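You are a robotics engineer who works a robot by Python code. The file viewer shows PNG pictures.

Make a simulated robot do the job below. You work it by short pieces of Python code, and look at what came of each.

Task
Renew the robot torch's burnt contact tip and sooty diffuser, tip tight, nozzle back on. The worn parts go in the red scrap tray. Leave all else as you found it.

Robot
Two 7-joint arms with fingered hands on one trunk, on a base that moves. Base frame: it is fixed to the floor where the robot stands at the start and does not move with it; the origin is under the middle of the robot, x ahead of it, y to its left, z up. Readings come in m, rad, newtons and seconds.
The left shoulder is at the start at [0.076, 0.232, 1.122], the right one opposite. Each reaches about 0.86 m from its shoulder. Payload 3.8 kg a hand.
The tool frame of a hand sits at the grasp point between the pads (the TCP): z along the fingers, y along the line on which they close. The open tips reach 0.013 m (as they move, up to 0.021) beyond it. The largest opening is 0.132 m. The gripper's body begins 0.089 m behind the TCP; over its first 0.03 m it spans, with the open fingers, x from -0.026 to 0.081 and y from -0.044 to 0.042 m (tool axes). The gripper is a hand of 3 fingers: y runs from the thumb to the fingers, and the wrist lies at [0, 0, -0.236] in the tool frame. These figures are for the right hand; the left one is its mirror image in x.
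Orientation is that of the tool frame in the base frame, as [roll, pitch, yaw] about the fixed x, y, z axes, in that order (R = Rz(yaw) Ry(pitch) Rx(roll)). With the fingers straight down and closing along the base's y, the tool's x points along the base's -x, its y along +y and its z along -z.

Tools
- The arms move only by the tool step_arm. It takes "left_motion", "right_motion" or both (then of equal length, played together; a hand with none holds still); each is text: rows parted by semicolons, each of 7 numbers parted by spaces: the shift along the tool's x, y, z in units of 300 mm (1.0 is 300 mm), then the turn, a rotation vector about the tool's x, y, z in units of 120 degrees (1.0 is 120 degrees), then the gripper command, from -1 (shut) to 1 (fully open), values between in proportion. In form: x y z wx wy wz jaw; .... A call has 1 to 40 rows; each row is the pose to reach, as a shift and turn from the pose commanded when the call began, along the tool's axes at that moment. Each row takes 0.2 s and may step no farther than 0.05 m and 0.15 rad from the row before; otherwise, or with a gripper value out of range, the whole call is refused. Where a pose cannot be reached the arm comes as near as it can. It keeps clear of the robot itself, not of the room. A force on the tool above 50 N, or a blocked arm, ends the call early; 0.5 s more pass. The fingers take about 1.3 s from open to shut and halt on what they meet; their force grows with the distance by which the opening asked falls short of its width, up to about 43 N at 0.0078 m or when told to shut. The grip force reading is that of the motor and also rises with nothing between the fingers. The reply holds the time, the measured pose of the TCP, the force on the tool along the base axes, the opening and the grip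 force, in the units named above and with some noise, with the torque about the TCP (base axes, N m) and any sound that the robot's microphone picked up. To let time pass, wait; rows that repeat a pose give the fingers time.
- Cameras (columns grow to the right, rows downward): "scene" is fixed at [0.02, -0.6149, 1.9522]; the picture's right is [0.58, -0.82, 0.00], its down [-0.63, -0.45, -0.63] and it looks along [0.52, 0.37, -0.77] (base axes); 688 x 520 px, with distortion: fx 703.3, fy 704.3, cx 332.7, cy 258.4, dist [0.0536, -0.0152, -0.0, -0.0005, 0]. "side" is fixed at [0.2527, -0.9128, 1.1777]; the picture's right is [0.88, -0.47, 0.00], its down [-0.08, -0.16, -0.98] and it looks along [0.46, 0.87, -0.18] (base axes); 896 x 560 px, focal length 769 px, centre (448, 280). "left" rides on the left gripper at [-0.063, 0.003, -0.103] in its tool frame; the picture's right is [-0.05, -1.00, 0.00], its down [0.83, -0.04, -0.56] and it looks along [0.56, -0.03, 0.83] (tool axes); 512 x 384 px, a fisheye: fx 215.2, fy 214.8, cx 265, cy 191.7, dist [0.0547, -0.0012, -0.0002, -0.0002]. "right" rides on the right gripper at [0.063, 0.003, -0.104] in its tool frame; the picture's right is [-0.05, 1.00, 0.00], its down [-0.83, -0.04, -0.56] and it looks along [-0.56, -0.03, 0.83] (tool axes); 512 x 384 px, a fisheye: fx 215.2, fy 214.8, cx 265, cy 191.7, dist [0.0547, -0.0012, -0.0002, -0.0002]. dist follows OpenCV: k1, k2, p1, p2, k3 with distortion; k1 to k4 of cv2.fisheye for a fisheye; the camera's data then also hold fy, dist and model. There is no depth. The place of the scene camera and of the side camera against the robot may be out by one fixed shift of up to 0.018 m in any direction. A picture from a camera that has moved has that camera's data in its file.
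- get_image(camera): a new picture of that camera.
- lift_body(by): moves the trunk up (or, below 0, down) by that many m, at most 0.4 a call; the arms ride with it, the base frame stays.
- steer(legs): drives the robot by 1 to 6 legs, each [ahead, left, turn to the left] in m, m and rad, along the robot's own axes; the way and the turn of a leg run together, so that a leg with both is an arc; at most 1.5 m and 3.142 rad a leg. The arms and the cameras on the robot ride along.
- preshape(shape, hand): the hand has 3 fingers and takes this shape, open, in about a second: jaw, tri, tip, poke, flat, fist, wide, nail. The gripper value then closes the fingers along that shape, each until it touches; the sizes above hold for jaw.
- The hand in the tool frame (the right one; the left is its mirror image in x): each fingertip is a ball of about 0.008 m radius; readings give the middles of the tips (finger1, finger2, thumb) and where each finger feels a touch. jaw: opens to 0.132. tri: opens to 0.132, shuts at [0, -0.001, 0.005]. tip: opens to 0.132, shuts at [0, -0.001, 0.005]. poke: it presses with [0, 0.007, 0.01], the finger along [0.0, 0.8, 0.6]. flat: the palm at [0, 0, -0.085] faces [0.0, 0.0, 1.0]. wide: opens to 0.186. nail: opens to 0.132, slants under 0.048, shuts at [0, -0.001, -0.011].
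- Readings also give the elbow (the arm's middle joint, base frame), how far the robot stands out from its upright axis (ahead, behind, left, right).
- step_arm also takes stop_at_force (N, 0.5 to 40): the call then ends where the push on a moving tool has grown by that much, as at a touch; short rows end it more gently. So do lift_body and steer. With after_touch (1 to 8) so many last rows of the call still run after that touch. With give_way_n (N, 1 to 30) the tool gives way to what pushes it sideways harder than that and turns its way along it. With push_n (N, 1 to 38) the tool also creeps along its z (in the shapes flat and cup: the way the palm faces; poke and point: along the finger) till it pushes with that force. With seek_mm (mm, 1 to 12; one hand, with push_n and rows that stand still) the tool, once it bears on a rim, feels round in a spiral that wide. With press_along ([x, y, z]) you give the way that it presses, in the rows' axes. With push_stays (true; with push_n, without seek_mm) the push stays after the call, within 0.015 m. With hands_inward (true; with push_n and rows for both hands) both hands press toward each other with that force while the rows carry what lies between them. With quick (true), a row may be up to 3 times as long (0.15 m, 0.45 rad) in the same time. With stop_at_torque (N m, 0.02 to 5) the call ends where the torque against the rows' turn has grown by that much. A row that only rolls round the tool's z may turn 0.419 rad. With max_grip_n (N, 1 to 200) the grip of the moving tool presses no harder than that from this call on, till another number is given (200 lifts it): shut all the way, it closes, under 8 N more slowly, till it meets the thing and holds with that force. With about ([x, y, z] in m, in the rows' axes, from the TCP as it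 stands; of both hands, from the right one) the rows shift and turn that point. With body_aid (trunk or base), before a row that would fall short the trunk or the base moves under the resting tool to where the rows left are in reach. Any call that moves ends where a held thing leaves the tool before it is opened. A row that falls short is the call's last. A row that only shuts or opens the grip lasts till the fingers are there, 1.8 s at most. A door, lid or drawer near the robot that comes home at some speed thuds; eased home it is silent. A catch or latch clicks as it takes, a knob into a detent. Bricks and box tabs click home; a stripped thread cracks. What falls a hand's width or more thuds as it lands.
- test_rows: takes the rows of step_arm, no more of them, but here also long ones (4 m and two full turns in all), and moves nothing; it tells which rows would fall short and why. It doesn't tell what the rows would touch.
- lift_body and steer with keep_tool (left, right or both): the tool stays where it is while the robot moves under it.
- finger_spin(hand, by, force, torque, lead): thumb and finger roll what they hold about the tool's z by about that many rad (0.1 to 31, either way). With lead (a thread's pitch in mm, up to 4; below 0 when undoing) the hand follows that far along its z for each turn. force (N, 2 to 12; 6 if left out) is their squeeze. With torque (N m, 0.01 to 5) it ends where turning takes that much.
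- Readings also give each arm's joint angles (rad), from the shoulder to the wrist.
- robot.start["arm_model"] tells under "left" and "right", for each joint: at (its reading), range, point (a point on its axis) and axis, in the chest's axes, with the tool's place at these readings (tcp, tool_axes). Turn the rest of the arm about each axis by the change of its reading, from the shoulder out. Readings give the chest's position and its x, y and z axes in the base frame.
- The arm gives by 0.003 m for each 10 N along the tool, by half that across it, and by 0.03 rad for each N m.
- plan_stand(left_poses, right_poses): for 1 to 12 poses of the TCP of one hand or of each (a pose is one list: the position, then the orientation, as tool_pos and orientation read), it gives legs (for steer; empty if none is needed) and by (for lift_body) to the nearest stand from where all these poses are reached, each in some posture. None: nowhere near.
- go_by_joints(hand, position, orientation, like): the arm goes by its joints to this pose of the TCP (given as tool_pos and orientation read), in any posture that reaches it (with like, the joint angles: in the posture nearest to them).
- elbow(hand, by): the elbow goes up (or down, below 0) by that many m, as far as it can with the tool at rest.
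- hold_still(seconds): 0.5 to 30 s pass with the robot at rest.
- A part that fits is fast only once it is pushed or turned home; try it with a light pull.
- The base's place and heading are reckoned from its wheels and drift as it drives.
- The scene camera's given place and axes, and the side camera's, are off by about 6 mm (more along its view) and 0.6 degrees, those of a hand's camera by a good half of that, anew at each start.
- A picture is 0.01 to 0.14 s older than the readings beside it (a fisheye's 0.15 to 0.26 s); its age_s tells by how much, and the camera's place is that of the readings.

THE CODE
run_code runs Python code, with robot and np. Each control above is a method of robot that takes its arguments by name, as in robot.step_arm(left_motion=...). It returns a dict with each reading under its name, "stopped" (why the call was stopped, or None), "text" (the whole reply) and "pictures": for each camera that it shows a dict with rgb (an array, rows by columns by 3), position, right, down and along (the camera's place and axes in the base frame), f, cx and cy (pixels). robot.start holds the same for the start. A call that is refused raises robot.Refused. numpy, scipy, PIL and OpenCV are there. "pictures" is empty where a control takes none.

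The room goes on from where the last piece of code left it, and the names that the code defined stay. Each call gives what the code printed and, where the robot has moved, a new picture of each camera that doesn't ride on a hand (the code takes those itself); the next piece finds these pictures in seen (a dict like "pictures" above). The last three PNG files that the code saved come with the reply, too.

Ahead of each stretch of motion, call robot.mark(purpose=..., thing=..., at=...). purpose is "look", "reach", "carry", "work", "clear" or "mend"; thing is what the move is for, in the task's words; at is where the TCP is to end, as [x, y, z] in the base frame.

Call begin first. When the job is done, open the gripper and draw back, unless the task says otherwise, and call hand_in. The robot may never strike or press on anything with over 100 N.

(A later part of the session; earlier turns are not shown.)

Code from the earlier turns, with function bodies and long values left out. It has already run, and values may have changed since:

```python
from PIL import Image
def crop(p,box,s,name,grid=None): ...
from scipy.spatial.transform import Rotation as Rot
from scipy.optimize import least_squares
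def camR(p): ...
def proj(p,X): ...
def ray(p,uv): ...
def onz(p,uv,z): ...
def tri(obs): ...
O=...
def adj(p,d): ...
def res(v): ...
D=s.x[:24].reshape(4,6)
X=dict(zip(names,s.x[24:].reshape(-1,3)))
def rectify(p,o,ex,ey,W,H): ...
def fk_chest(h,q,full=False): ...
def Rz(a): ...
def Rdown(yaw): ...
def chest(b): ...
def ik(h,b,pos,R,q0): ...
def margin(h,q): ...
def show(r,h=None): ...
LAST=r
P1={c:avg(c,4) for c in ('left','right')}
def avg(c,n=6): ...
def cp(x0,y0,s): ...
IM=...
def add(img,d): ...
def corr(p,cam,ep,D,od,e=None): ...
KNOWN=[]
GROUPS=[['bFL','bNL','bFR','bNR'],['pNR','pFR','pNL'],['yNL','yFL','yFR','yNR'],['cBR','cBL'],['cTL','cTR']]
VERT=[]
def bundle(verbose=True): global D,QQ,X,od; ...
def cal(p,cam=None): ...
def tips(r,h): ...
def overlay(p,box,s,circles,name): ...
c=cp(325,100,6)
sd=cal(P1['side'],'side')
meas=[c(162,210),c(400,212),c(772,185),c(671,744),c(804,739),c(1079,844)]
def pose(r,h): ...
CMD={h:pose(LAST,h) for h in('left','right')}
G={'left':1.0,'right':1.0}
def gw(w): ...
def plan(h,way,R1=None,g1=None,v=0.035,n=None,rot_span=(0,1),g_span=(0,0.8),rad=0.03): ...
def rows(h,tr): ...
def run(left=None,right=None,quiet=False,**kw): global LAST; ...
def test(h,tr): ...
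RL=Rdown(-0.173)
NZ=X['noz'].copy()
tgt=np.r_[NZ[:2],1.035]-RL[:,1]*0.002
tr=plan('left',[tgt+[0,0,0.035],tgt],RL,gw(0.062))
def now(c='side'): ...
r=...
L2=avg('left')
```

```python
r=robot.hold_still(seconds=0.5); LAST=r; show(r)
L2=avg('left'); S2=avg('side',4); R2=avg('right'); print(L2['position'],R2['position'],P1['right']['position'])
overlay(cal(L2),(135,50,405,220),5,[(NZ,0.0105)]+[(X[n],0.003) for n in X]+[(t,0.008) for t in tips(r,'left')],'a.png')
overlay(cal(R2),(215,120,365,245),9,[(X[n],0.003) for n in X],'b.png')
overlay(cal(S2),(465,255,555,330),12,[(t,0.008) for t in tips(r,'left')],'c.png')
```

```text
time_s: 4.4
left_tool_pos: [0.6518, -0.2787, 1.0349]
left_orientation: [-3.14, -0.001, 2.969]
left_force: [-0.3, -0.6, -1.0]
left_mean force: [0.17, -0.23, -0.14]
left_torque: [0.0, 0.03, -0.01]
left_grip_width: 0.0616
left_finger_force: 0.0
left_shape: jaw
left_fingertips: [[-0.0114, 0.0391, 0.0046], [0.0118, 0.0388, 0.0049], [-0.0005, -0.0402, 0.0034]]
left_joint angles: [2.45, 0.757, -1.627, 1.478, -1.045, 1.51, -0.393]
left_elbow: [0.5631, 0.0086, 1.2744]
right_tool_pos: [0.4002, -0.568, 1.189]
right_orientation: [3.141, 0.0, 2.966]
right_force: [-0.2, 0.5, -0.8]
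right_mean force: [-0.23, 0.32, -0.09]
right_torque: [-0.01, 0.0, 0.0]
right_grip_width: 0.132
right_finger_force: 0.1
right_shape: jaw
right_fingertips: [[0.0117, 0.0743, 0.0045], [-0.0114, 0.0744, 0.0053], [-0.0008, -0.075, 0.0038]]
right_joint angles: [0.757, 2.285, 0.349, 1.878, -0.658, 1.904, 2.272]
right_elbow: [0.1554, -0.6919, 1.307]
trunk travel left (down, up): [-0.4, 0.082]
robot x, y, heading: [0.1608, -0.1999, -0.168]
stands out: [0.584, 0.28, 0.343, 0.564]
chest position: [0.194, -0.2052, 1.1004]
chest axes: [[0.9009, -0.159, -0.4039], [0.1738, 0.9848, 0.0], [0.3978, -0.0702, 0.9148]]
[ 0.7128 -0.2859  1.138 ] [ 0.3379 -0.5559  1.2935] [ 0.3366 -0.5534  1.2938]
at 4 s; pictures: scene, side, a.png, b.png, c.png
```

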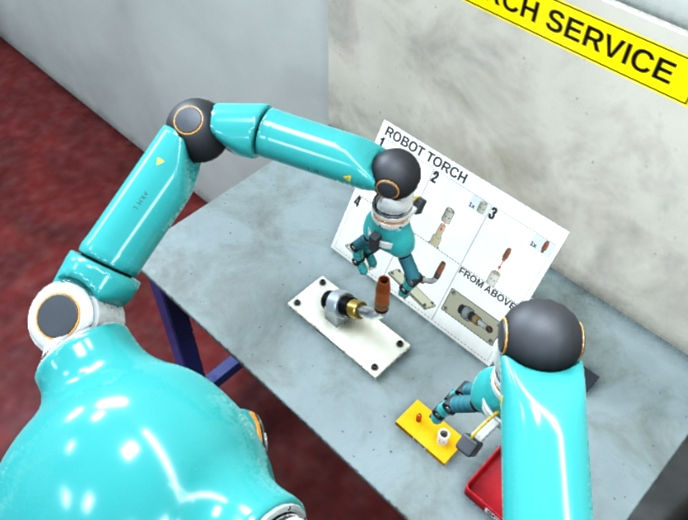

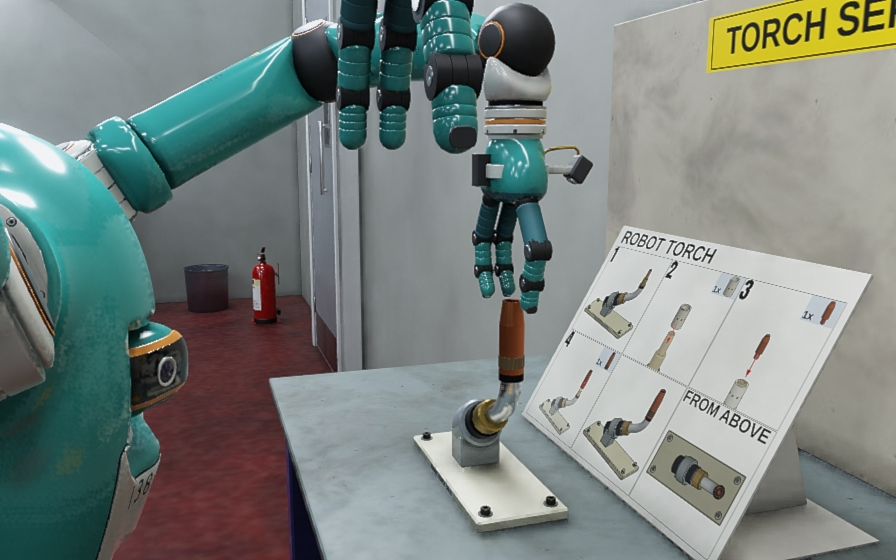

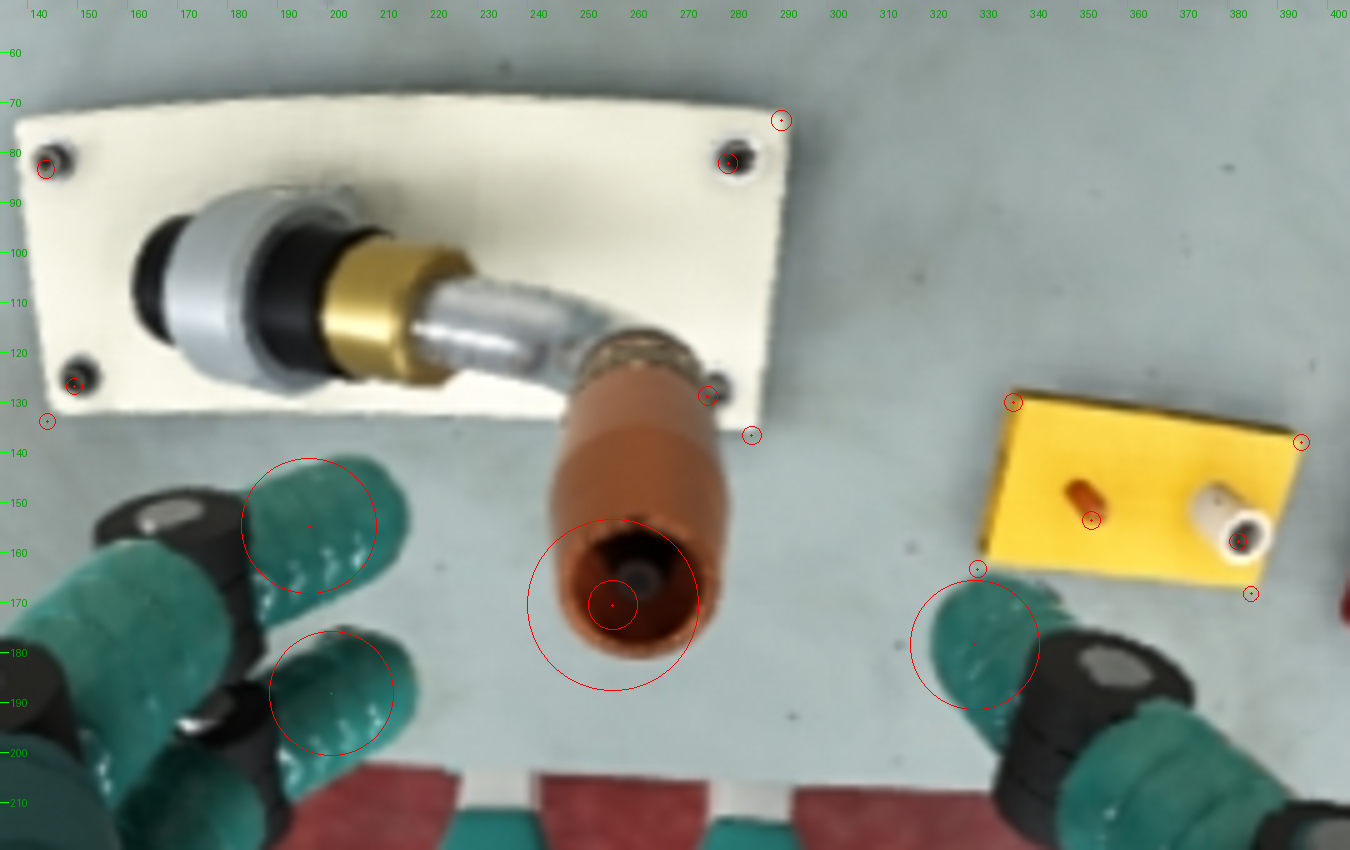

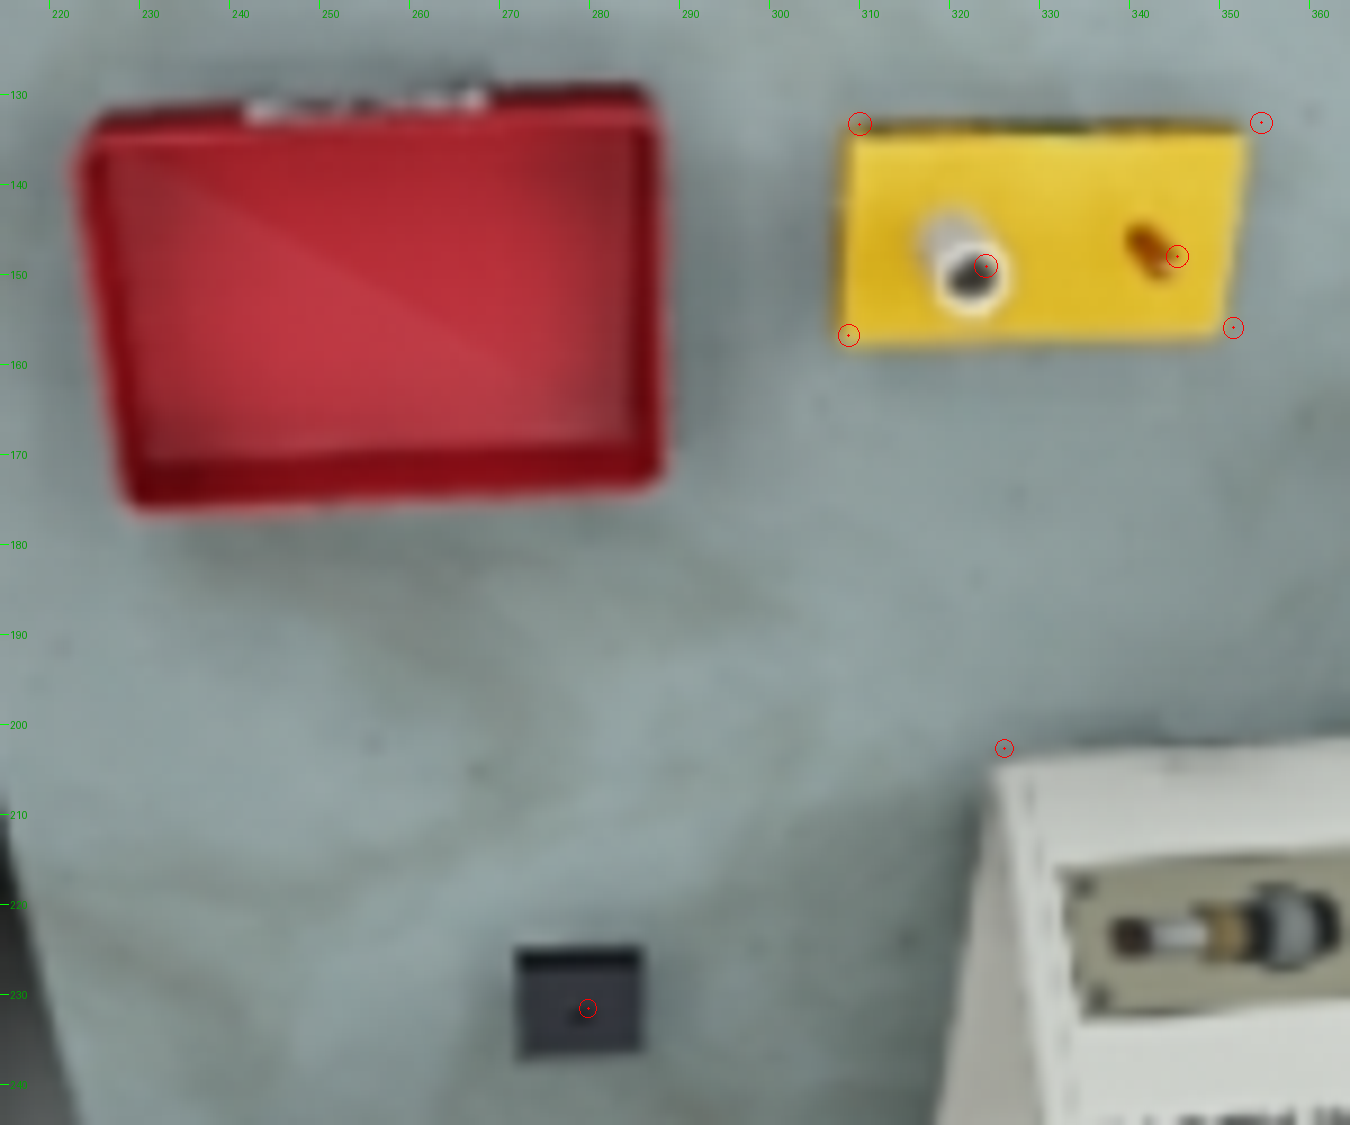

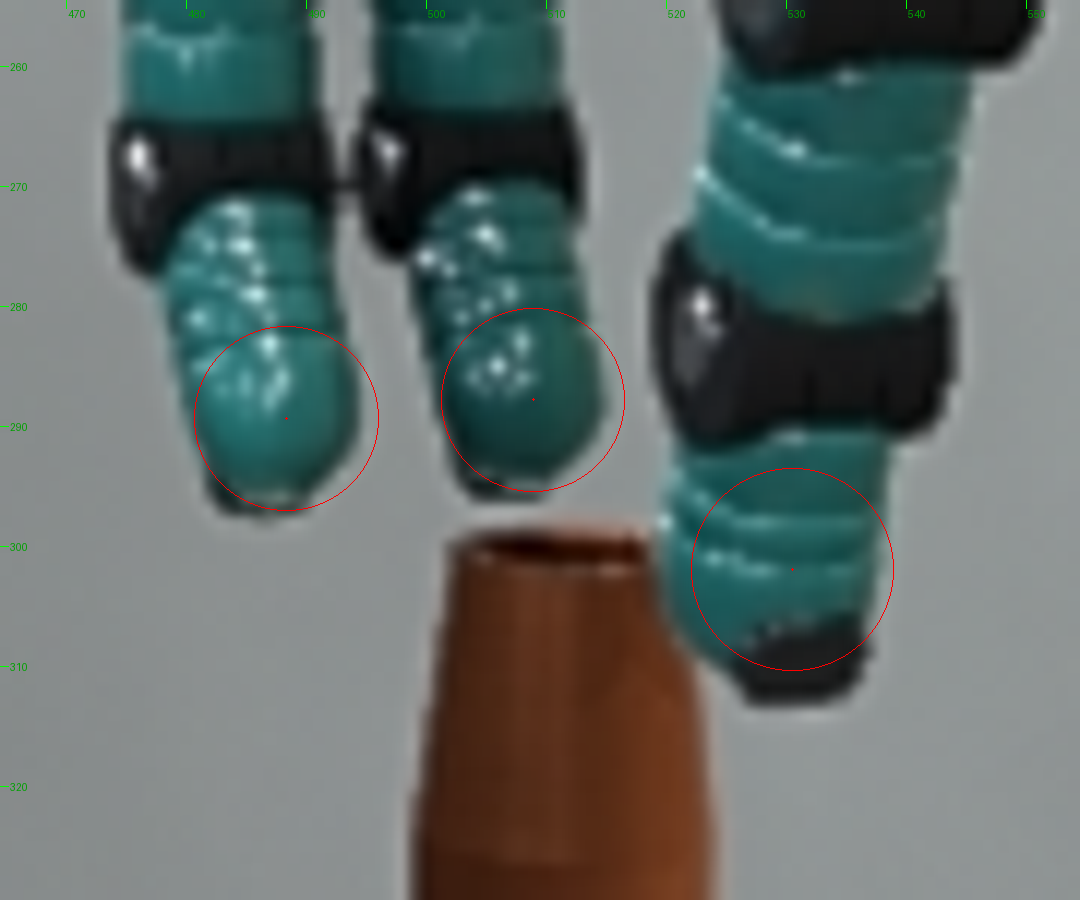

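```python
IM['L2']=(L2,'left',1); IM['R2']=(R2,'right',1)
c=cp(135,50,5); add('L2',{'bFL':c(52,160),'bNL':c(79,375),'bFR':c(737,158),'pFR':c(795,104),'pNR':c(761,431),'pNL':c(50,413),'noz':c(637.5,588),'yFL':c(1016,393),'yFR':c(1305,437),'yNR':c(1257,588),'yNL':c(985,560),'dif':c(1245,536),'tip':c(1097,513)})
KNOWN=[]
tl=tips(LAST,'left'); nom={'left':np.array([[-.012,.039,.005],[.012,.039,.005],[0,-.040,.004]])}
pL,RLm=pose(LAST,'left'); tl=pL+nom['left']@RLm.T
for t,m in zip(tl,[c(343,520),c(356,688),c(1002,643)]): KNOWN.append(('L2',t,m,1.0))
c=cp(465,255,12)
for t,m in zip(tl,[c(520,400),c(272,418),c(772,580)]): KNOWN.append(('side',t,m,0.7))
c=cp(215,120,9); add('R2',{'yNR':c(848,134),'yNL':c(1251,133),'yFL':c(1223,339),'yFR':c(839,349),'dif':c(972,277),'tip':c(1167,266),'hole':c(580,1016)})
for n in O:
    O[n].pop('R1',None)
IM.pop('R1')
import inspect
LOOSE={'L1':8.0}
def bundle(verbose=True):
    global D,od,X,QQ
    names=[n for n in O if len(O[n])>1]; ims=list(IM); hi=[i for i in ims if IM[i][1] in('left','right')]
    x0=[X[n] if n in X else tri([(IM[i][0],uv) for i,uv in O[n].items()])[0] for n in names]
    def unpack(v):
        D=v[:24].reshape(4,6); od=v[24:27]; E=dict(zip(hi,v[27:27+6*len(hi)].reshape(-1,6))); XX=dict(zip(names,v[27+6*len(hi):].reshape(-1,3)))
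        return D,od,E,XX,{i:corr(*IM[i],D,od,E.get(i)) for i in ims}
    def res(v):
        D,od,E,XX,QQ=unpack(v); r=[]
        for i in ims:
            ns=[n for n in names if i in O[n]]
            if ns: r+=list(((proj(QQ[i],[XX[n] for n in ns])-[O[n][i] for n in ns])/0.4).ravel())
        for i,pt,uv,sg in KNOWN: r+=list((proj(QQ[i],pt)[0]-uv)/sg)
        for i in range(4):
            s=(0.011,0.008) if i<2 else (0.0025,0.005); r+=list(D[i,:3]/s[0])+list(D[i,3:]/s[1])
        r+=list(od/[0.008,0.008,0.01])
        for i,e in E.items(): k=LOOSE.get(i,1); r+=list(e[:3]/0.0003/k)+list(e[3:]/0.001/k)
        for g in GROUPS:
            z=np.array([XX[n][2] for n in g]); r+=list((z-z.mean())/0.0005)
        for g in VERT:
            xy=np.array([XX[n][:2] for n in g if n in XX]); r+=list(((xy-xy.mean(0))/0.0002).ravel())
        return np.array(r)
    s=least_squares(res,np.r_[np.zeros(27+6*len(hi)),np.ravel(x0)],loss='soft_l1',x_scale=0.001,max_nfev=40)
    D,od,E,X,QQ=unpack(s.x)
    if verbose:
        print('cost',s.cost,'od',od);print(D)
        for n in names: print(n,X[n],{i:tuple(np.round(proj(QQ[i],X[n])[0]-uv,1).tolist()) for i,uv in O[n].items()})
        for i,pt,uv,sg in KNOWN: print(i,np.round(proj(QQ[i],pt)[0]-uv,1))
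bundle()
print('nozzle in left tool',RLm.T@(X['noz']-pL))
```

```text
cost 30.29628695477524 od [-0.0006  0.0011 -0.0048]
[[-0.008   0.0016 -0.0128 -0.0035 -0.0087 -0.0095]
 [-0.0099 -0.0039 -0.0051  0.0023 -0.0021 -0.0014]
 [ 0.0015  0.0024  0.0021  0.003  -0.0027 -0.0001]
 [-0.0029  0.0015 -0.0029  0.0032 -0.0059  0.0014]]
bFL [ 0.7225 -0.0985  0.8148] {'scene': (0.1, 0.2), 'right': (-0.1, -0.0), 'L1': (-0.2, 0.1), 'L2': (-0.0, -0.1)}
bNL [ 0.6517 -0.0857  0.8148] {'scene': (0.1, 0.2), 'side': (0.0, 0.1), 'right': (0.1, 0.2), 'L1': (-0.2, -0.2), 'L2': (-0.0, 0.3)}
bFR [ 0.6845 -0.3054  0.8148] {'scene': (0.0, -0.0), 'side': (-0.2, -0.0), 'right': (-0.1, -0.2), 'L1': (0.1, 0.0), 'L2': (0.0, -0.4)}
bNR [ 0.6138 -0.2921  0.8147] {'scene': (-0.1, -0.2), 'side': (0.1, 0.1), 'right': (0.2, 0.2), 'left': (0.3, 0.2), 'L1': (-0.1, 0.1)}
noz [ 0.6538 -0.2745  1.0243] {'scene': (-0.1, 0.2), 'side': (0.1, -0.0), 'right': (-0.1, 0.0), 'L1': (0.0, -0.1), 'L2': (-0.1, 0.0)}
pNR [ 0.5972 -0.3053  0.8098] {'scene': (0.2, -0.3), 'side': (-0.3, 0.1), 'right': (0.1, 0.1), 'left': (-0.0, 0.5), 'L1': (0.6, -0.1), 'L2': (-0.2, -0.4)}
pFR [ 0.696  -0.3227  0.8097] {'scene': (0.2, -0.1), 'side': (1.2, 0.0), 'right': (-0.1, -0.1), 'L1': (-0.0, 0.2), 'L2': (-0.7, 1.4)}
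pNL [ 0.6407 -0.0672  0.8095] {'side': (-0.1, -0.2), 'right': (0.2, 0.1), 'L1': (0.1, 0.0), 'L2': (0.2, -0.2)}
yNL [ 0.5424 -0.3804  0.8115] {'scene': (-0.1, -0.4), 'right': (-0.2, 0.4), 'left': (-0.2, 0.1), 'L1': (0.3, 0.1), 'L2': (-0.1, 0.3), 'R2': (-0.2, 0.2)}
yFL [ 0.6026 -0.3909  0.8117] {'scene': (-0.4, -0.1), 'right': (0.1, 0.0), 'left': (-0.1, -0.2), 'L1': (0.1, -0.3), 'L2': (0.7, 0.2), 'R2': (-0.1, -0.1)}
yFR [ 0.5823 -0.5011  0.8118] {'scene': (-0.0, 0.0), 'right': (0.1, -0.1), 'left': (0.0, -0.4), 'L1': (-0.1, 0.1), 'L2': (0.3, -0.1), 'R2': (-0.0, -0.5)}
yNR [ 0.5222 -0.49    0.8119] {'scene': (0.0, 0.2), 'right': (-0.3, -0.1), 'left': (0.0, -0.1), 'L1': (-0.2, -0.1), 'L2': (-0.1, -0.0), 'R2': (0.1, 0.1)}
dif [ 0.5576 -0.4661  0.8369] {'scene': (0.0, 0.1), 'right': (0.0, -0.0), 'left': (0.2, 0.1), 'L1': (0.0, -0.0), 'L2': (0.0, -0.2), 'R2': (0.3, -0.1)}
tip [ 0.5673 -0.4128  0.832 ] {'scene': (-0.1, 0.0), 'right': (0.1, 0.0), 'left': (-0.1, -0.0), 'L1': (-0.1, 0.1), 'L2': (0.2, -0.0), 'R2': (-0.1, 0.1)}
hole [ 0.813  -0.6191  0.8145] {'scene': (-0.0, 0.0), 'right': (0.2, 0.6), 'R2': (-0.1, -0.2)}
cBR [ 0.7414 -0.4678  0.8051] {'scene': (0.1, 0.0), 'right': (0.2, -0.1)}
cBL [ 0.818  -0.053   0.8051] {'scene': (-0.1, -0.0), 'side': (0.1, -0.1), 'right': (-0.2, -0.2)}
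cTL [ 0.9657 -0.0807  1.0653] {'scene': (-0.1, 0.0), 'side': (0.1, 0.1)}
cTR [ 0.891  -0.4963  1.065 ] {'scene': (0.3, -0.1), 'side': (-0.1, -0.0)}
L2 [-0.5 -0.7]
L2 [0.4 0.8]
L2 [-0.3 -0. ]
side [0.3 0.2]
side [-0.3  0. ]
side [ 0.1 -0.4]
nozzle in left tool [-0.0013  0.0045  0.0106]
at 4 s; pictures: none, as the robot has not moved
```

```python
CMD['left']=(pose(LAST,'left')[0],RL); CMD['right']=(pose(LAST,'right')[0],Rdown(-0.175))
NZ=X['noz'].copy()
tgt=np.r_[NZ[:2],0.985]-RL[:,1]*0.002
tr=plan('left',[tgt],RL,gw(0.04),n=4)
tr+=[(tgt,RL,-1.0)]*3
r=run(left=tr)
```

```text
time_s: 7.3
left_tool_pos: [0.6527, -0.2744, 0.9831]
left_orientation: [3.141, -0.001, 2.969]
left_force: [-0.4, -3.0, -0.7]
left_mean force: [-0.72, -1.44, -0.1]
left_torque: [0.03, 0.02, 0.0]
left_grip_width: 0.0162
left_finger_force: 43.7
left_shape: jaw
left_fingertips: [[-0.0115, 0.0131, 0.0052], [0.012, 0.0135, 0.0041], [0.0002, -0.0163, 0.0029]]
left_touch: [[-0.0099, 0.0103, 0.0054], [0.0096, 0.0097, 0.0047], [0.0001, -0.0119, 0.0035]]
left_joint angles: [2.396, 0.757, -1.681, 1.55, -1.094, 1.401, -0.365]
left_elbow: [0.5709, 0.0096, 1.2575]
left joints allow a turn about the tool's z of: [2.618, -3.84]
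robot x, y, heading: [0.1608, -0.1999, -0.168]
stopped: None
at 7 s; pictures: scene, side
```

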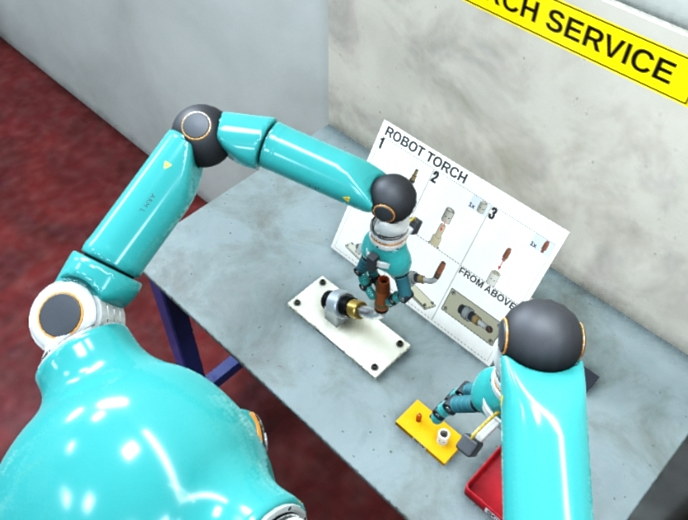

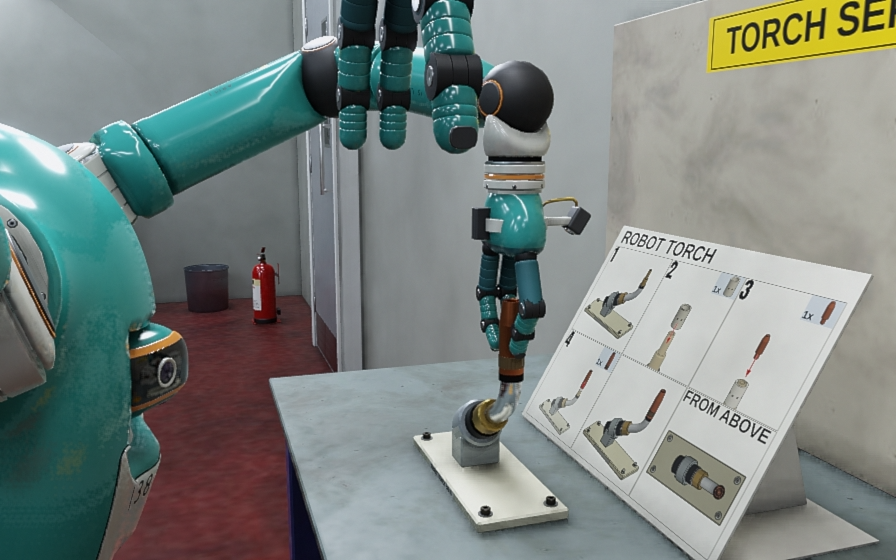

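```python
Lg=avg('left'); Sg=avg('side',4); NOZ_SEAT=pose(LAST,'left'); NOZ_CMD=CMD['left']
robot.mark(purpose='work',thing='nozzle',at=[0.653,-0.275,1.075])
p0=CMD['left'][0]
tr=[(p0+[0,0,0.004*k],RL,-1.0) for k in range(1,8)]
r=run(left=tr,stop_at_force=30)
a=crop(Sg,(470,250,560,400),6,None,10); b_=crop(avg('side',3),(470,250,560,400),6,None,10)
def side_by_side(ims,name):
    W=sum(i.width for i in ims); H=max(i.height for i in ims); o=Image.new('RGB',(W,H)); x=0
    for i in ims: o.paste(i,(x,0)); x+=i.width
    o.save(name)
side_by_side([a,b_],'a.png')
```

```text
time_s: 9.2
left_tool_pos: [0.654, -0.2745, 1.0122]
left_orientation: [3.141, -0.001, 2.967]
left_force: [-0.5, -0.4, -2.0]
left_torque: [-0.01, 0.01, 0.02]
left_grip_width: 0.0163
left_finger_force: 42.7
left_shape: jaw
left_fingertips: [[-0.0115, 0.0131, 0.0052], [0.012, 0.0135, 0.0041], [0.0002, -0.0163, 0.0029]]
left_touch: [[-0.0096, 0.0096, 0.005], [0.0089, 0.0099, 0.0059], [-0.0004, -0.0112, 0.0027]]
left_joint angles: [2.428, 0.761, -1.653, 1.508, -1.066, 1.461, -0.387]
left_elbow: [0.5657, 0.0107, 1.2664]
left joints allow a turn about the tool's z of: [2.618, -3.84]
robot x, y, heading: [0.1608, -0.1999, -0.168]
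heard: pop
stopped: None
at 9 s; pictures: scene, side, a.png
```

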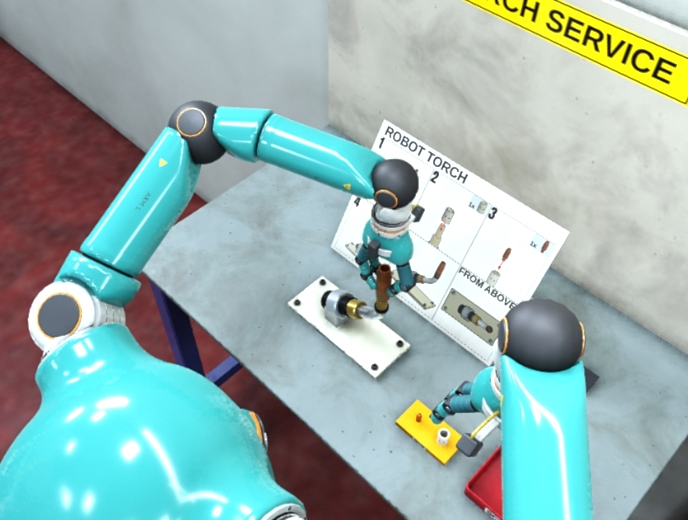

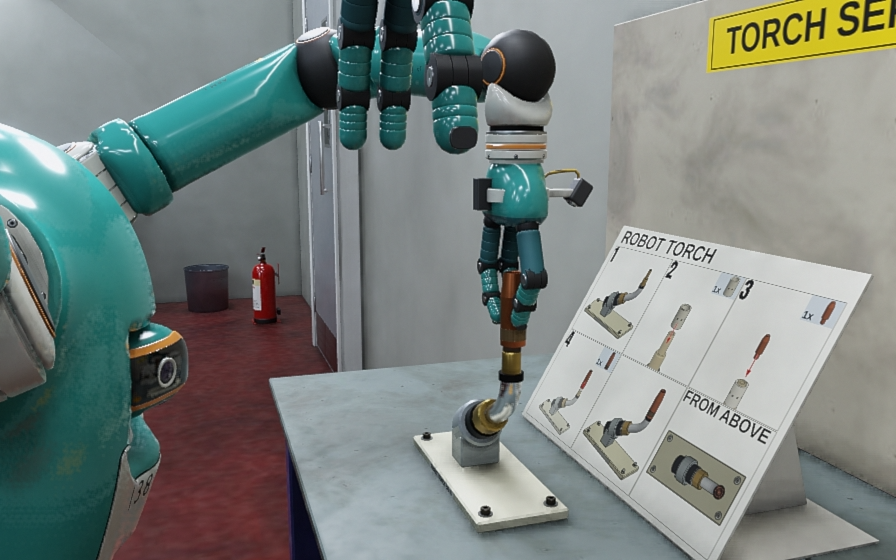

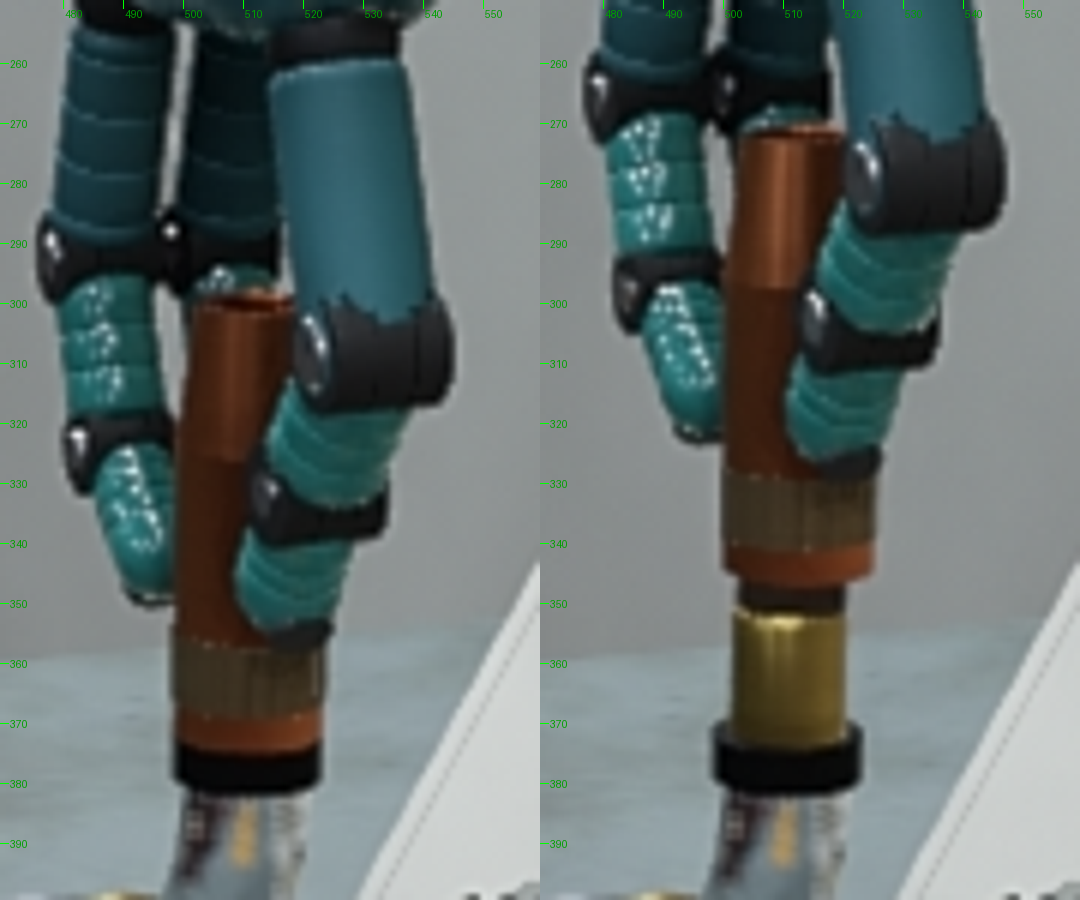

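```python
p0=CMD['left'][0].copy(); park=np.array([0.645,-0.085,1.085])
robot.mark(purpose='carry',thing='nozzle',at=park.tolist())
tr=plan('left',[p0+[-0.0008,0,0.085],park],RL,-1.0,rad=0.025,n=11); print(np.array([t[0] for t in tr]))
r=run(left=tr)
S3=avg('side',6); C3=avg('scene',4)
side_by_side([crop(S3,(480,285,545,395),10,None,10),crop(C3,(360,265,405,325),12,None,10)],'a.png')
```

```text
[[ 0.6534 -0.2764  1.0189]
 [ 0.6532 -0.2764  1.0365]
 [ 0.653  -0.2764  1.0656]
 [ 0.6523 -0.2661  1.0941]
 [ 0.651  -0.2341  1.0951]
 [ 0.6497 -0.2019  1.0929]
 [ 0.6484 -0.1696  1.0907]
 [ 0.6471 -0.1374  1.0886]
 [ 0.6459 -0.1084  1.0866]
 [ 0.6452 -0.0909  1.0854]
 [ 0.645  -0.085   1.085 ]]
time_s: 11.8
left_tool_pos: [0.6452, -0.0823, 1.0838]
left_orientation: [-3.14, 0.0, 2.967]
left_force: [0.2, -0.7, -1.6]
left_torque: [-0.01, -0.02, 0.0]
left_grip_width: 0.0164
left_finger_force: 42.8
left_shape: jaw
left_fingertips: [[-0.0115, 0.0131, 0.0052], [0.012, 0.0135, 0.0041], [0.0002, -0.0163, 0.0029]]
left_touch: [[-0.0088, 0.0095, 0.0055], [0.0093, 0.0105, 0.0052], [0.0001, -0.0113, 0.0038]]
left_joint angles: [2.513, 1.316, -1.637, 1.806, -1.031, 1.651, -0.578]
left_elbow: [0.5039, 0.1806, 1.2807]
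left joints allow a turn about the tool's z of: [2.443, -3.665]
robot x, y, heading: [0.1608, -0.1999, -0.168]
stopped: None
at 12 s; pictures: scene, side, a.png
```

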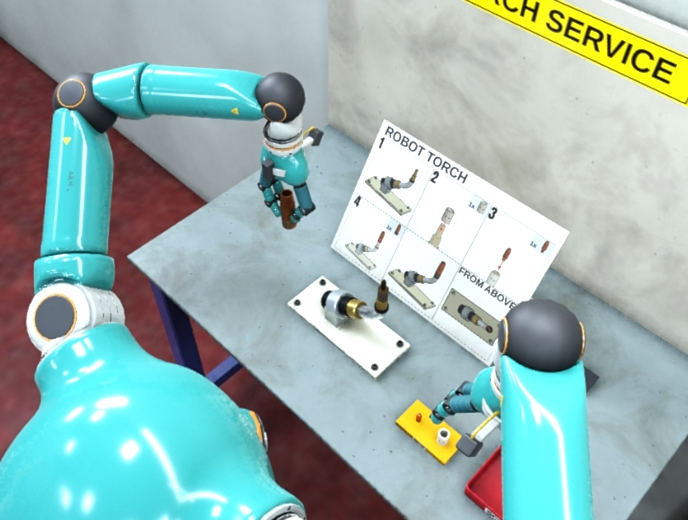

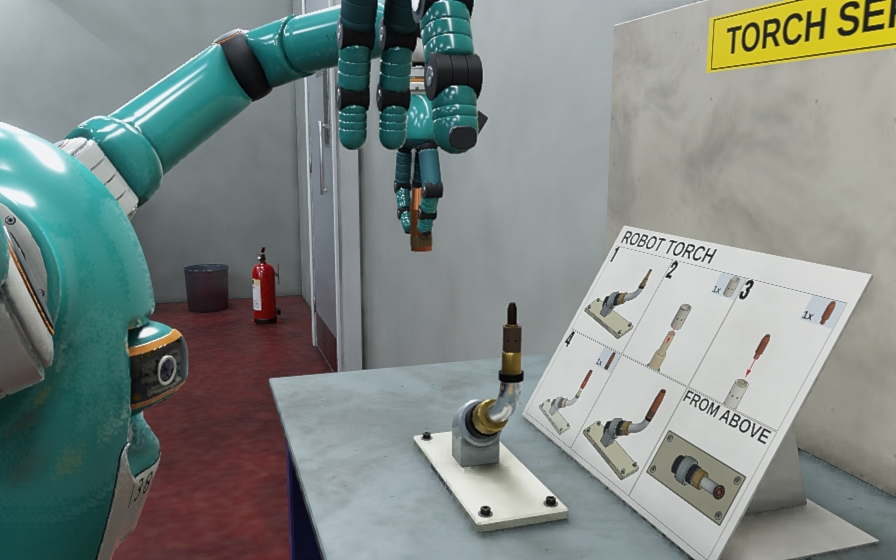

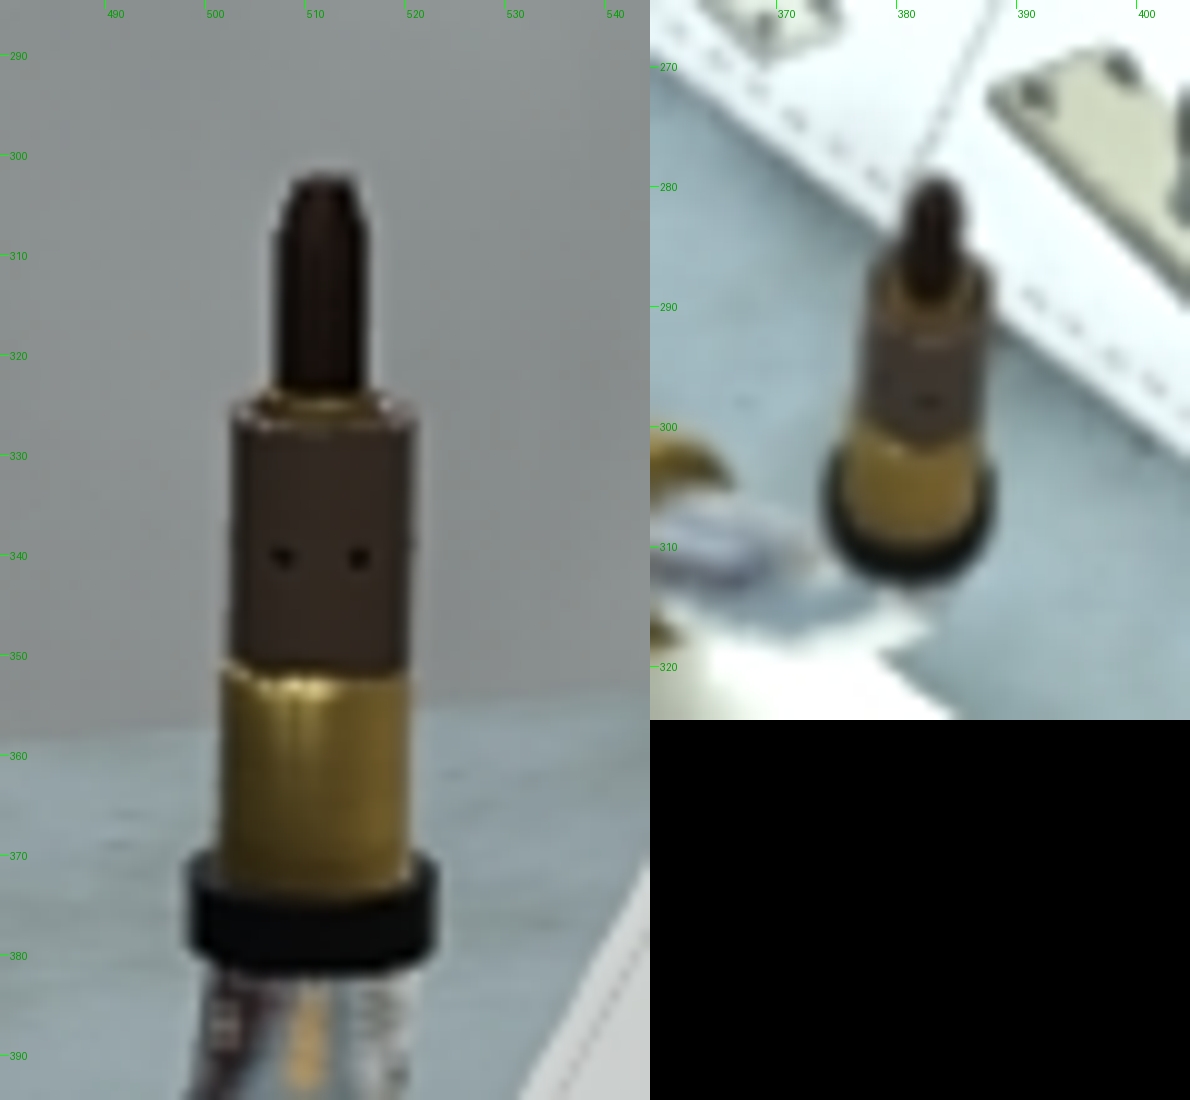

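```python
AX=np.array([0.6532,-0.2737])
sd=cal(S3)
def side_pt(uv,ax=None,p=None):
    p=p or sd; ax=AX if ax is None else ax
    d=ray(p,uv); t=((ax-p['position'][:2])@d[:2])/(d[:2]@d[:2]); return p['position']+t*d
for n,uv in [('tip top',(511.7,302.3)),('taper',(511.6,308)),('tip base',(511.5,323.7)),('dif top',(511.5,325.3)),('dif bot',(511.2,350.5)),('ring top',(510.7,371.5))]: print(n,side_pt(uv))
B=(0.1608,-0.1999,-0.175)
YAW=1.1; RR=Rdown(YAW)
q0=np.array(robot.start['right_joint angles'])
goal=(0.635,-0.305,1.075)
q1,e,a,el=ik('right',B,goal,RR,np.array([2.4,0.8,-1.55,1.45,-1.06,1.6,1.4])); print(q1,e,el)
c_,A_=chest(B)
for t in np.linspace(0,1,11):
    tc,T,pts,_=fk_chest('right',q0+(q1-q0)*t,True); print(round(t,1),c_+A_@tc,'z',A_@T[:,2],'elbow',c_+A_@pts[3],'wrist',c_+A_@pts[5])
print(robot.test_rows(right_motion=rows('right',[(np.array(goal),RR,1.0)]))['text'])
```

```text
tip top [ 0.6541 -0.2743  1.022 ]
taper [ 0.6541 -0.2743  1.0162]
tip base [ 0.6542 -0.2744  0.9999]
dif top [ 0.6542 -0.2744  0.9983]
dif bot [ 0.6543 -0.2744  0.9719]
ring top [ 0.6541 -0.2743  0.9497]
[ 2.4654  0.7915 -1.535   1.4626 -1.0427  1.6203  1.479 ] 3.0058388565745655e-08 [ 0.4553 -0.5422  1.2818]
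0.0 [ 0.3967 -0.5701  1.1883] z [-0.0013 -0.001  -1.    ] elbow [ 0.1512 -0.6916  1.3056] wrist [ 0.3971 -0.5699  1.4247]
0.1 [ 0.4154 -0.5931  1.1772] z [ 0.0662  0.1641 -0.9843] elbow [ 0.1541 -0.7227  1.2654] wrist [ 0.3998 -0.6319  1.4098]
0.2 [ 0.442  -0.603   1.1601] z [ 0.1013  0.3093 -0.9456] elbow [ 0.1733 -0.7455  1.2264] wrist [ 0.4181 -0.6761  1.3836]
0.3 [ 0.4754 -0.5968  1.141 ] z [ 0.1001  0.4251 -0.8996] elbow [ 0.2066 -0.7581  1.1936] wrist [ 0.4518 -0.6973  1.3536]
0.4 [ 0.5122 -0.5738  1.1233] z [ 0.0663  0.5032 -0.8617] elbow [ 0.2504 -0.7593  1.1709] wrist [ 0.4966 -0.6927  1.327 ]
0.5 [ 0.5478 -0.5356  1.1091] z [ 0.0109  0.5368 -0.8437] elbow [ 0.2998 -0.7485  1.1609] wrist [ 0.5453 -0.6625  1.3086]
0.6 [ 0.5778 -0.4864  1.0984] z [-0.0502  0.5215 -0.8518] elbow [ 0.3494 -0.7257  1.1647] wrist [ 0.5897 -0.6097  1.2998]
0.7 [ 0.5999 -0.4324  1.0901] z [-0.0979  0.4558 -0.8848] elbow [ 0.3938 -0.6919  1.1814] wrist [ 0.6231 -0.5402  1.2992]
0.8 [ 0.6145 -0.3804  1.0828] z [-0.1137  0.3417 -0.933 ] elbow [ 0.4283 -0.6486  1.209 ] wrist [ 0.6415 -0.4612  1.3034]
0.9 [ 0.6248 -0.3366  1.0769] z [-0.0832  0.1859 -0.9791] elbow [ 0.4495 -0.5979  1.2438] wrist [ 0.6445 -0.3805  1.3083]
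1.0 [ 0.635 -0.305  1.075] z [-0.  0. -1.] elbow [ 0.4553 -0.5422  1.2818] wrist [ 0.6351 -0.305   1.3114]
right hand would fall short: row 1 (row 1: joint 2 at its end (1 is at the shoulder); short by 0.167 m and 0.559 rad; another posture of the arm reaches the last pose; with body_aid the robot looks for a place from which the rows are in reach)
right fingertips at the last pose, as now bent (base frame): [[0.563, -0.282, 1.07], [0.574, -0.261, 1.071], [0.702, -0.339, 1.072]]
at 12 s; pictures: scene, side
```

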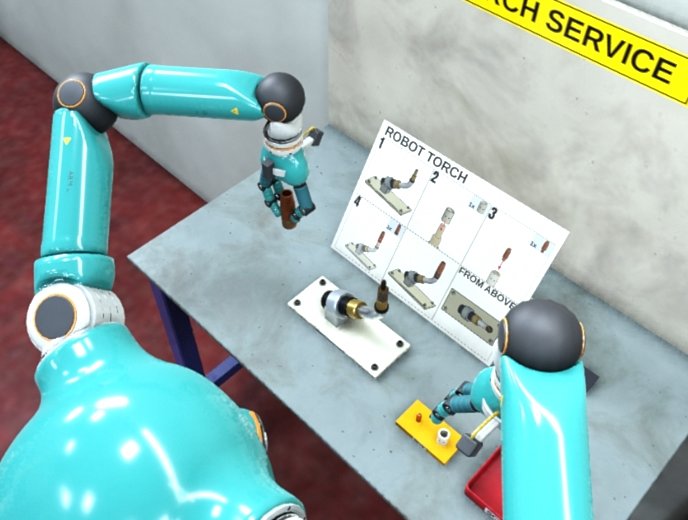

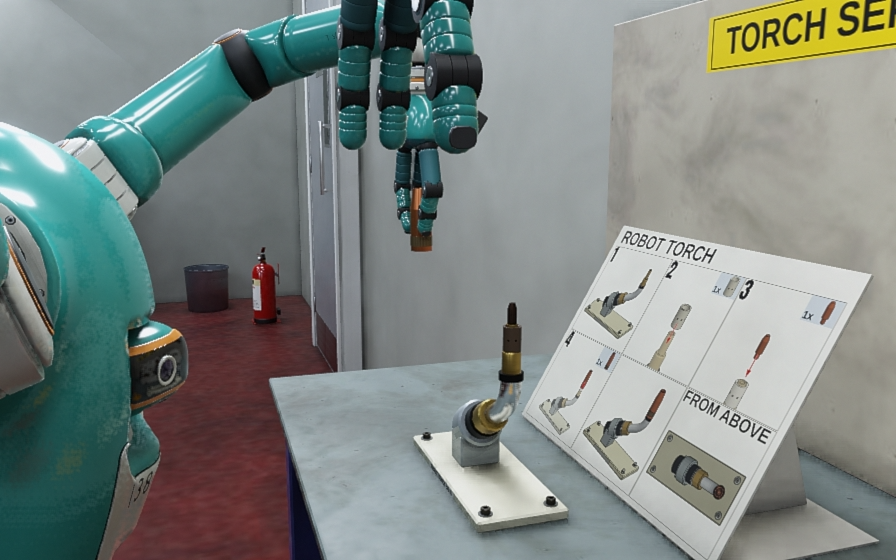

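```python
robot.mark(purpose='reach',thing='burnt contact tip',at=[0.6535,-0.274,1.015])
r=robot.preshape(shape='tip',hand='right'); print(r['right_fingertips'],r['right_grip_width'])
r=robot.go_by_joints(hand='right',position=list(goal),orientation=[np.pi,0,YAW-np.pi],like=[float(x) for x in q1]); LAST=r; show(r)
CMD['right']=(np.array(goal),RR); G['right']=1.0
R3=avg('right'); S4=avg('side',4)
overlay(cal(R3),(100,40,430,260),4,[(X[n],0.003) for n in X]+[(t,0.008) for t in tips(r,'right')],'a.png')
```

```text
[[0.0117, 0.0743, 0.0045], [-0.0114, 0.0744, 0.0053], [-0.0008, -0.075, 0.0038]] 0.132
Traceback (most recent call last):
  File "code22", line 4, in <module>
    r=robot.go_by_joints(hand='right',position=list(goal),orientation=[np.pi,0,YAW-np.pi],like=[float(x) for x in q1]); LAST=r; show(r)
Refused: it found no way there; nothing moved
at 13 s; pictures: scene, side
```

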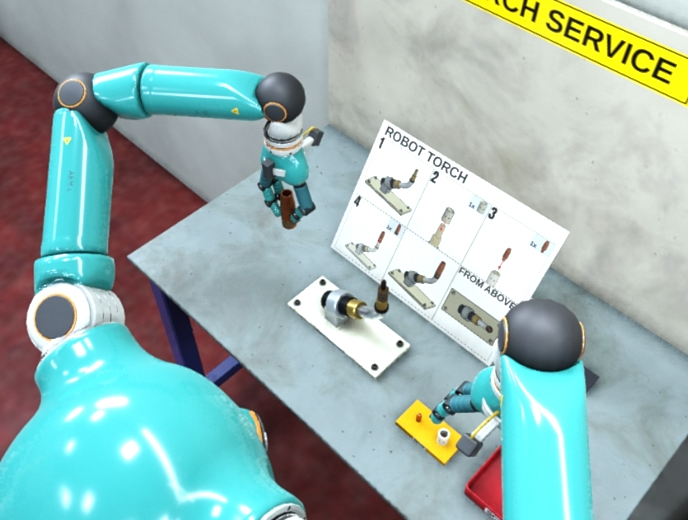

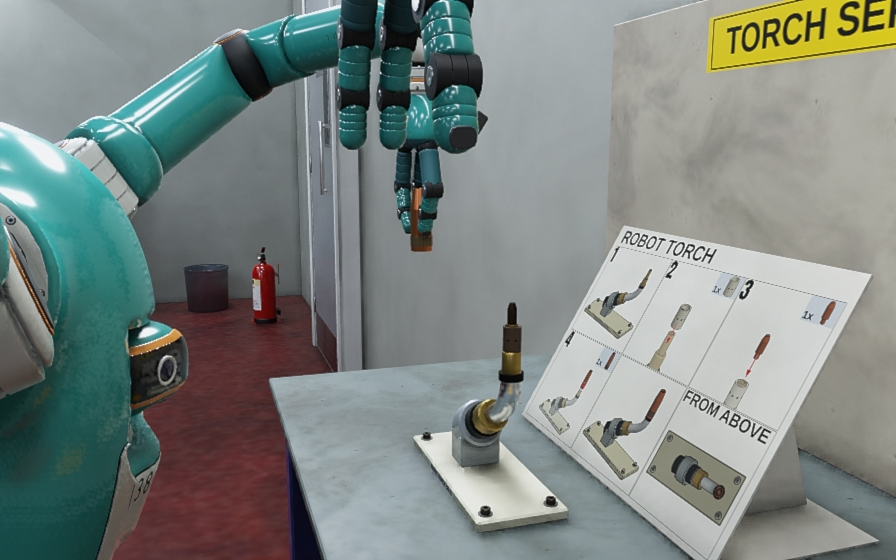

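```python
done=False
for goal in [(0.62,-0.34,1.10),(0.60,-0.39,1.11),(0.57,-0.44,1.12),(0.53,-0.48,1.12)]:
    for yaw in (1.1,):
        q1,e,a,el=ik('right',B,goal,Rdown(yaw),np.array([2.4,0.9,-1.5,1.5,-1.06,1.6,1.4]))
        try:
            r=robot.go_by_joints(hand='right',position=list(goal),orientation=[np.pi,0,yaw-np.pi],like=[float(x) for x in q1]); done=True; break
        except robot.Refused as ex: print(goal,q1,ex)
    if done: break
if done:
    LAST=r; show(r); CMD['right']=(np.array(goal),Rdown(yaw)); G['right']=1.0
```

```text
(0.62, -0.34, 1.1) [ 2.4782  0.899  -1.4975  1.5229 -1.0307  1.6829  1.462 ] it found no way there; nothing moved
(0.6, -0.39, 1.11) [ 2.4801  1.053  -1.4879  1.6284 -1.0218  1.7169  1.4262] it found no way there; nothing moved
time_s: 17.0
left_tool_pos: [0.6452, -0.0828, 1.084]
left_orientation: [-3.14, 0.0, 2.969]
left_force: [-0.4, 0.0, -1.0]
left_torque: [0.01, 0.0, -0.01]
left_grip_width: 0.0167
left_finger_force: 43.4
left_shape: jaw
left_fingertips: [[-0.0115, 0.0131, 0.0052], [0.012, 0.0135, 0.0041], [0.0002, -0.0163, 0.0029]]
left_touch: [[-0.009, 0.01, 0.0055], [0.0094, 0.0099, 0.005], [-0.0002, -0.0121, 0.0028]]
left_joint angles: [2.52, 1.316, -1.635, 1.805, -1.03, 1.658, -0.576]
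left_elbow: [0.5044, 0.1764, 1.2773]
right_tool_pos: [0.5699, -0.44, 1.12]
right_orientation: [-3.137, 0.0, -2.039]
right_force: [-0.3, -0.6, -0.5]
right_torque: [0.02, 0.01, -0.02]
right_grip_width: 0.132
right_finger_force: 0.1
right_shape: tip
right_fingertips: [[0.0117, 0.0743, 0.0045], [-0.0114, 0.0744, 0.0053], [-0.0008, -0.075, 0.0038]]
right_joint angles: [2.478, 1.23, -1.445, 1.756, -1.011, 1.775, 1.4]
right_elbow: [0.377, -0.6572, 1.2843]
trunk travel left (down, up): [-0.4, 0.082]
robot x, y, heading: [0.1608, -0.1999, -0.168]
stands out: [0.544, 0.28, 0.505, 0.479]
chest position: [0.1939, -0.2064, 1.0993]
chest axes: [[0.8998, -0.1588, -0.4063], [0.1738, 0.9848, 0.0], [0.4002, -0.0707, 0.9137]]
at 17 s; pictures: scene, side
```

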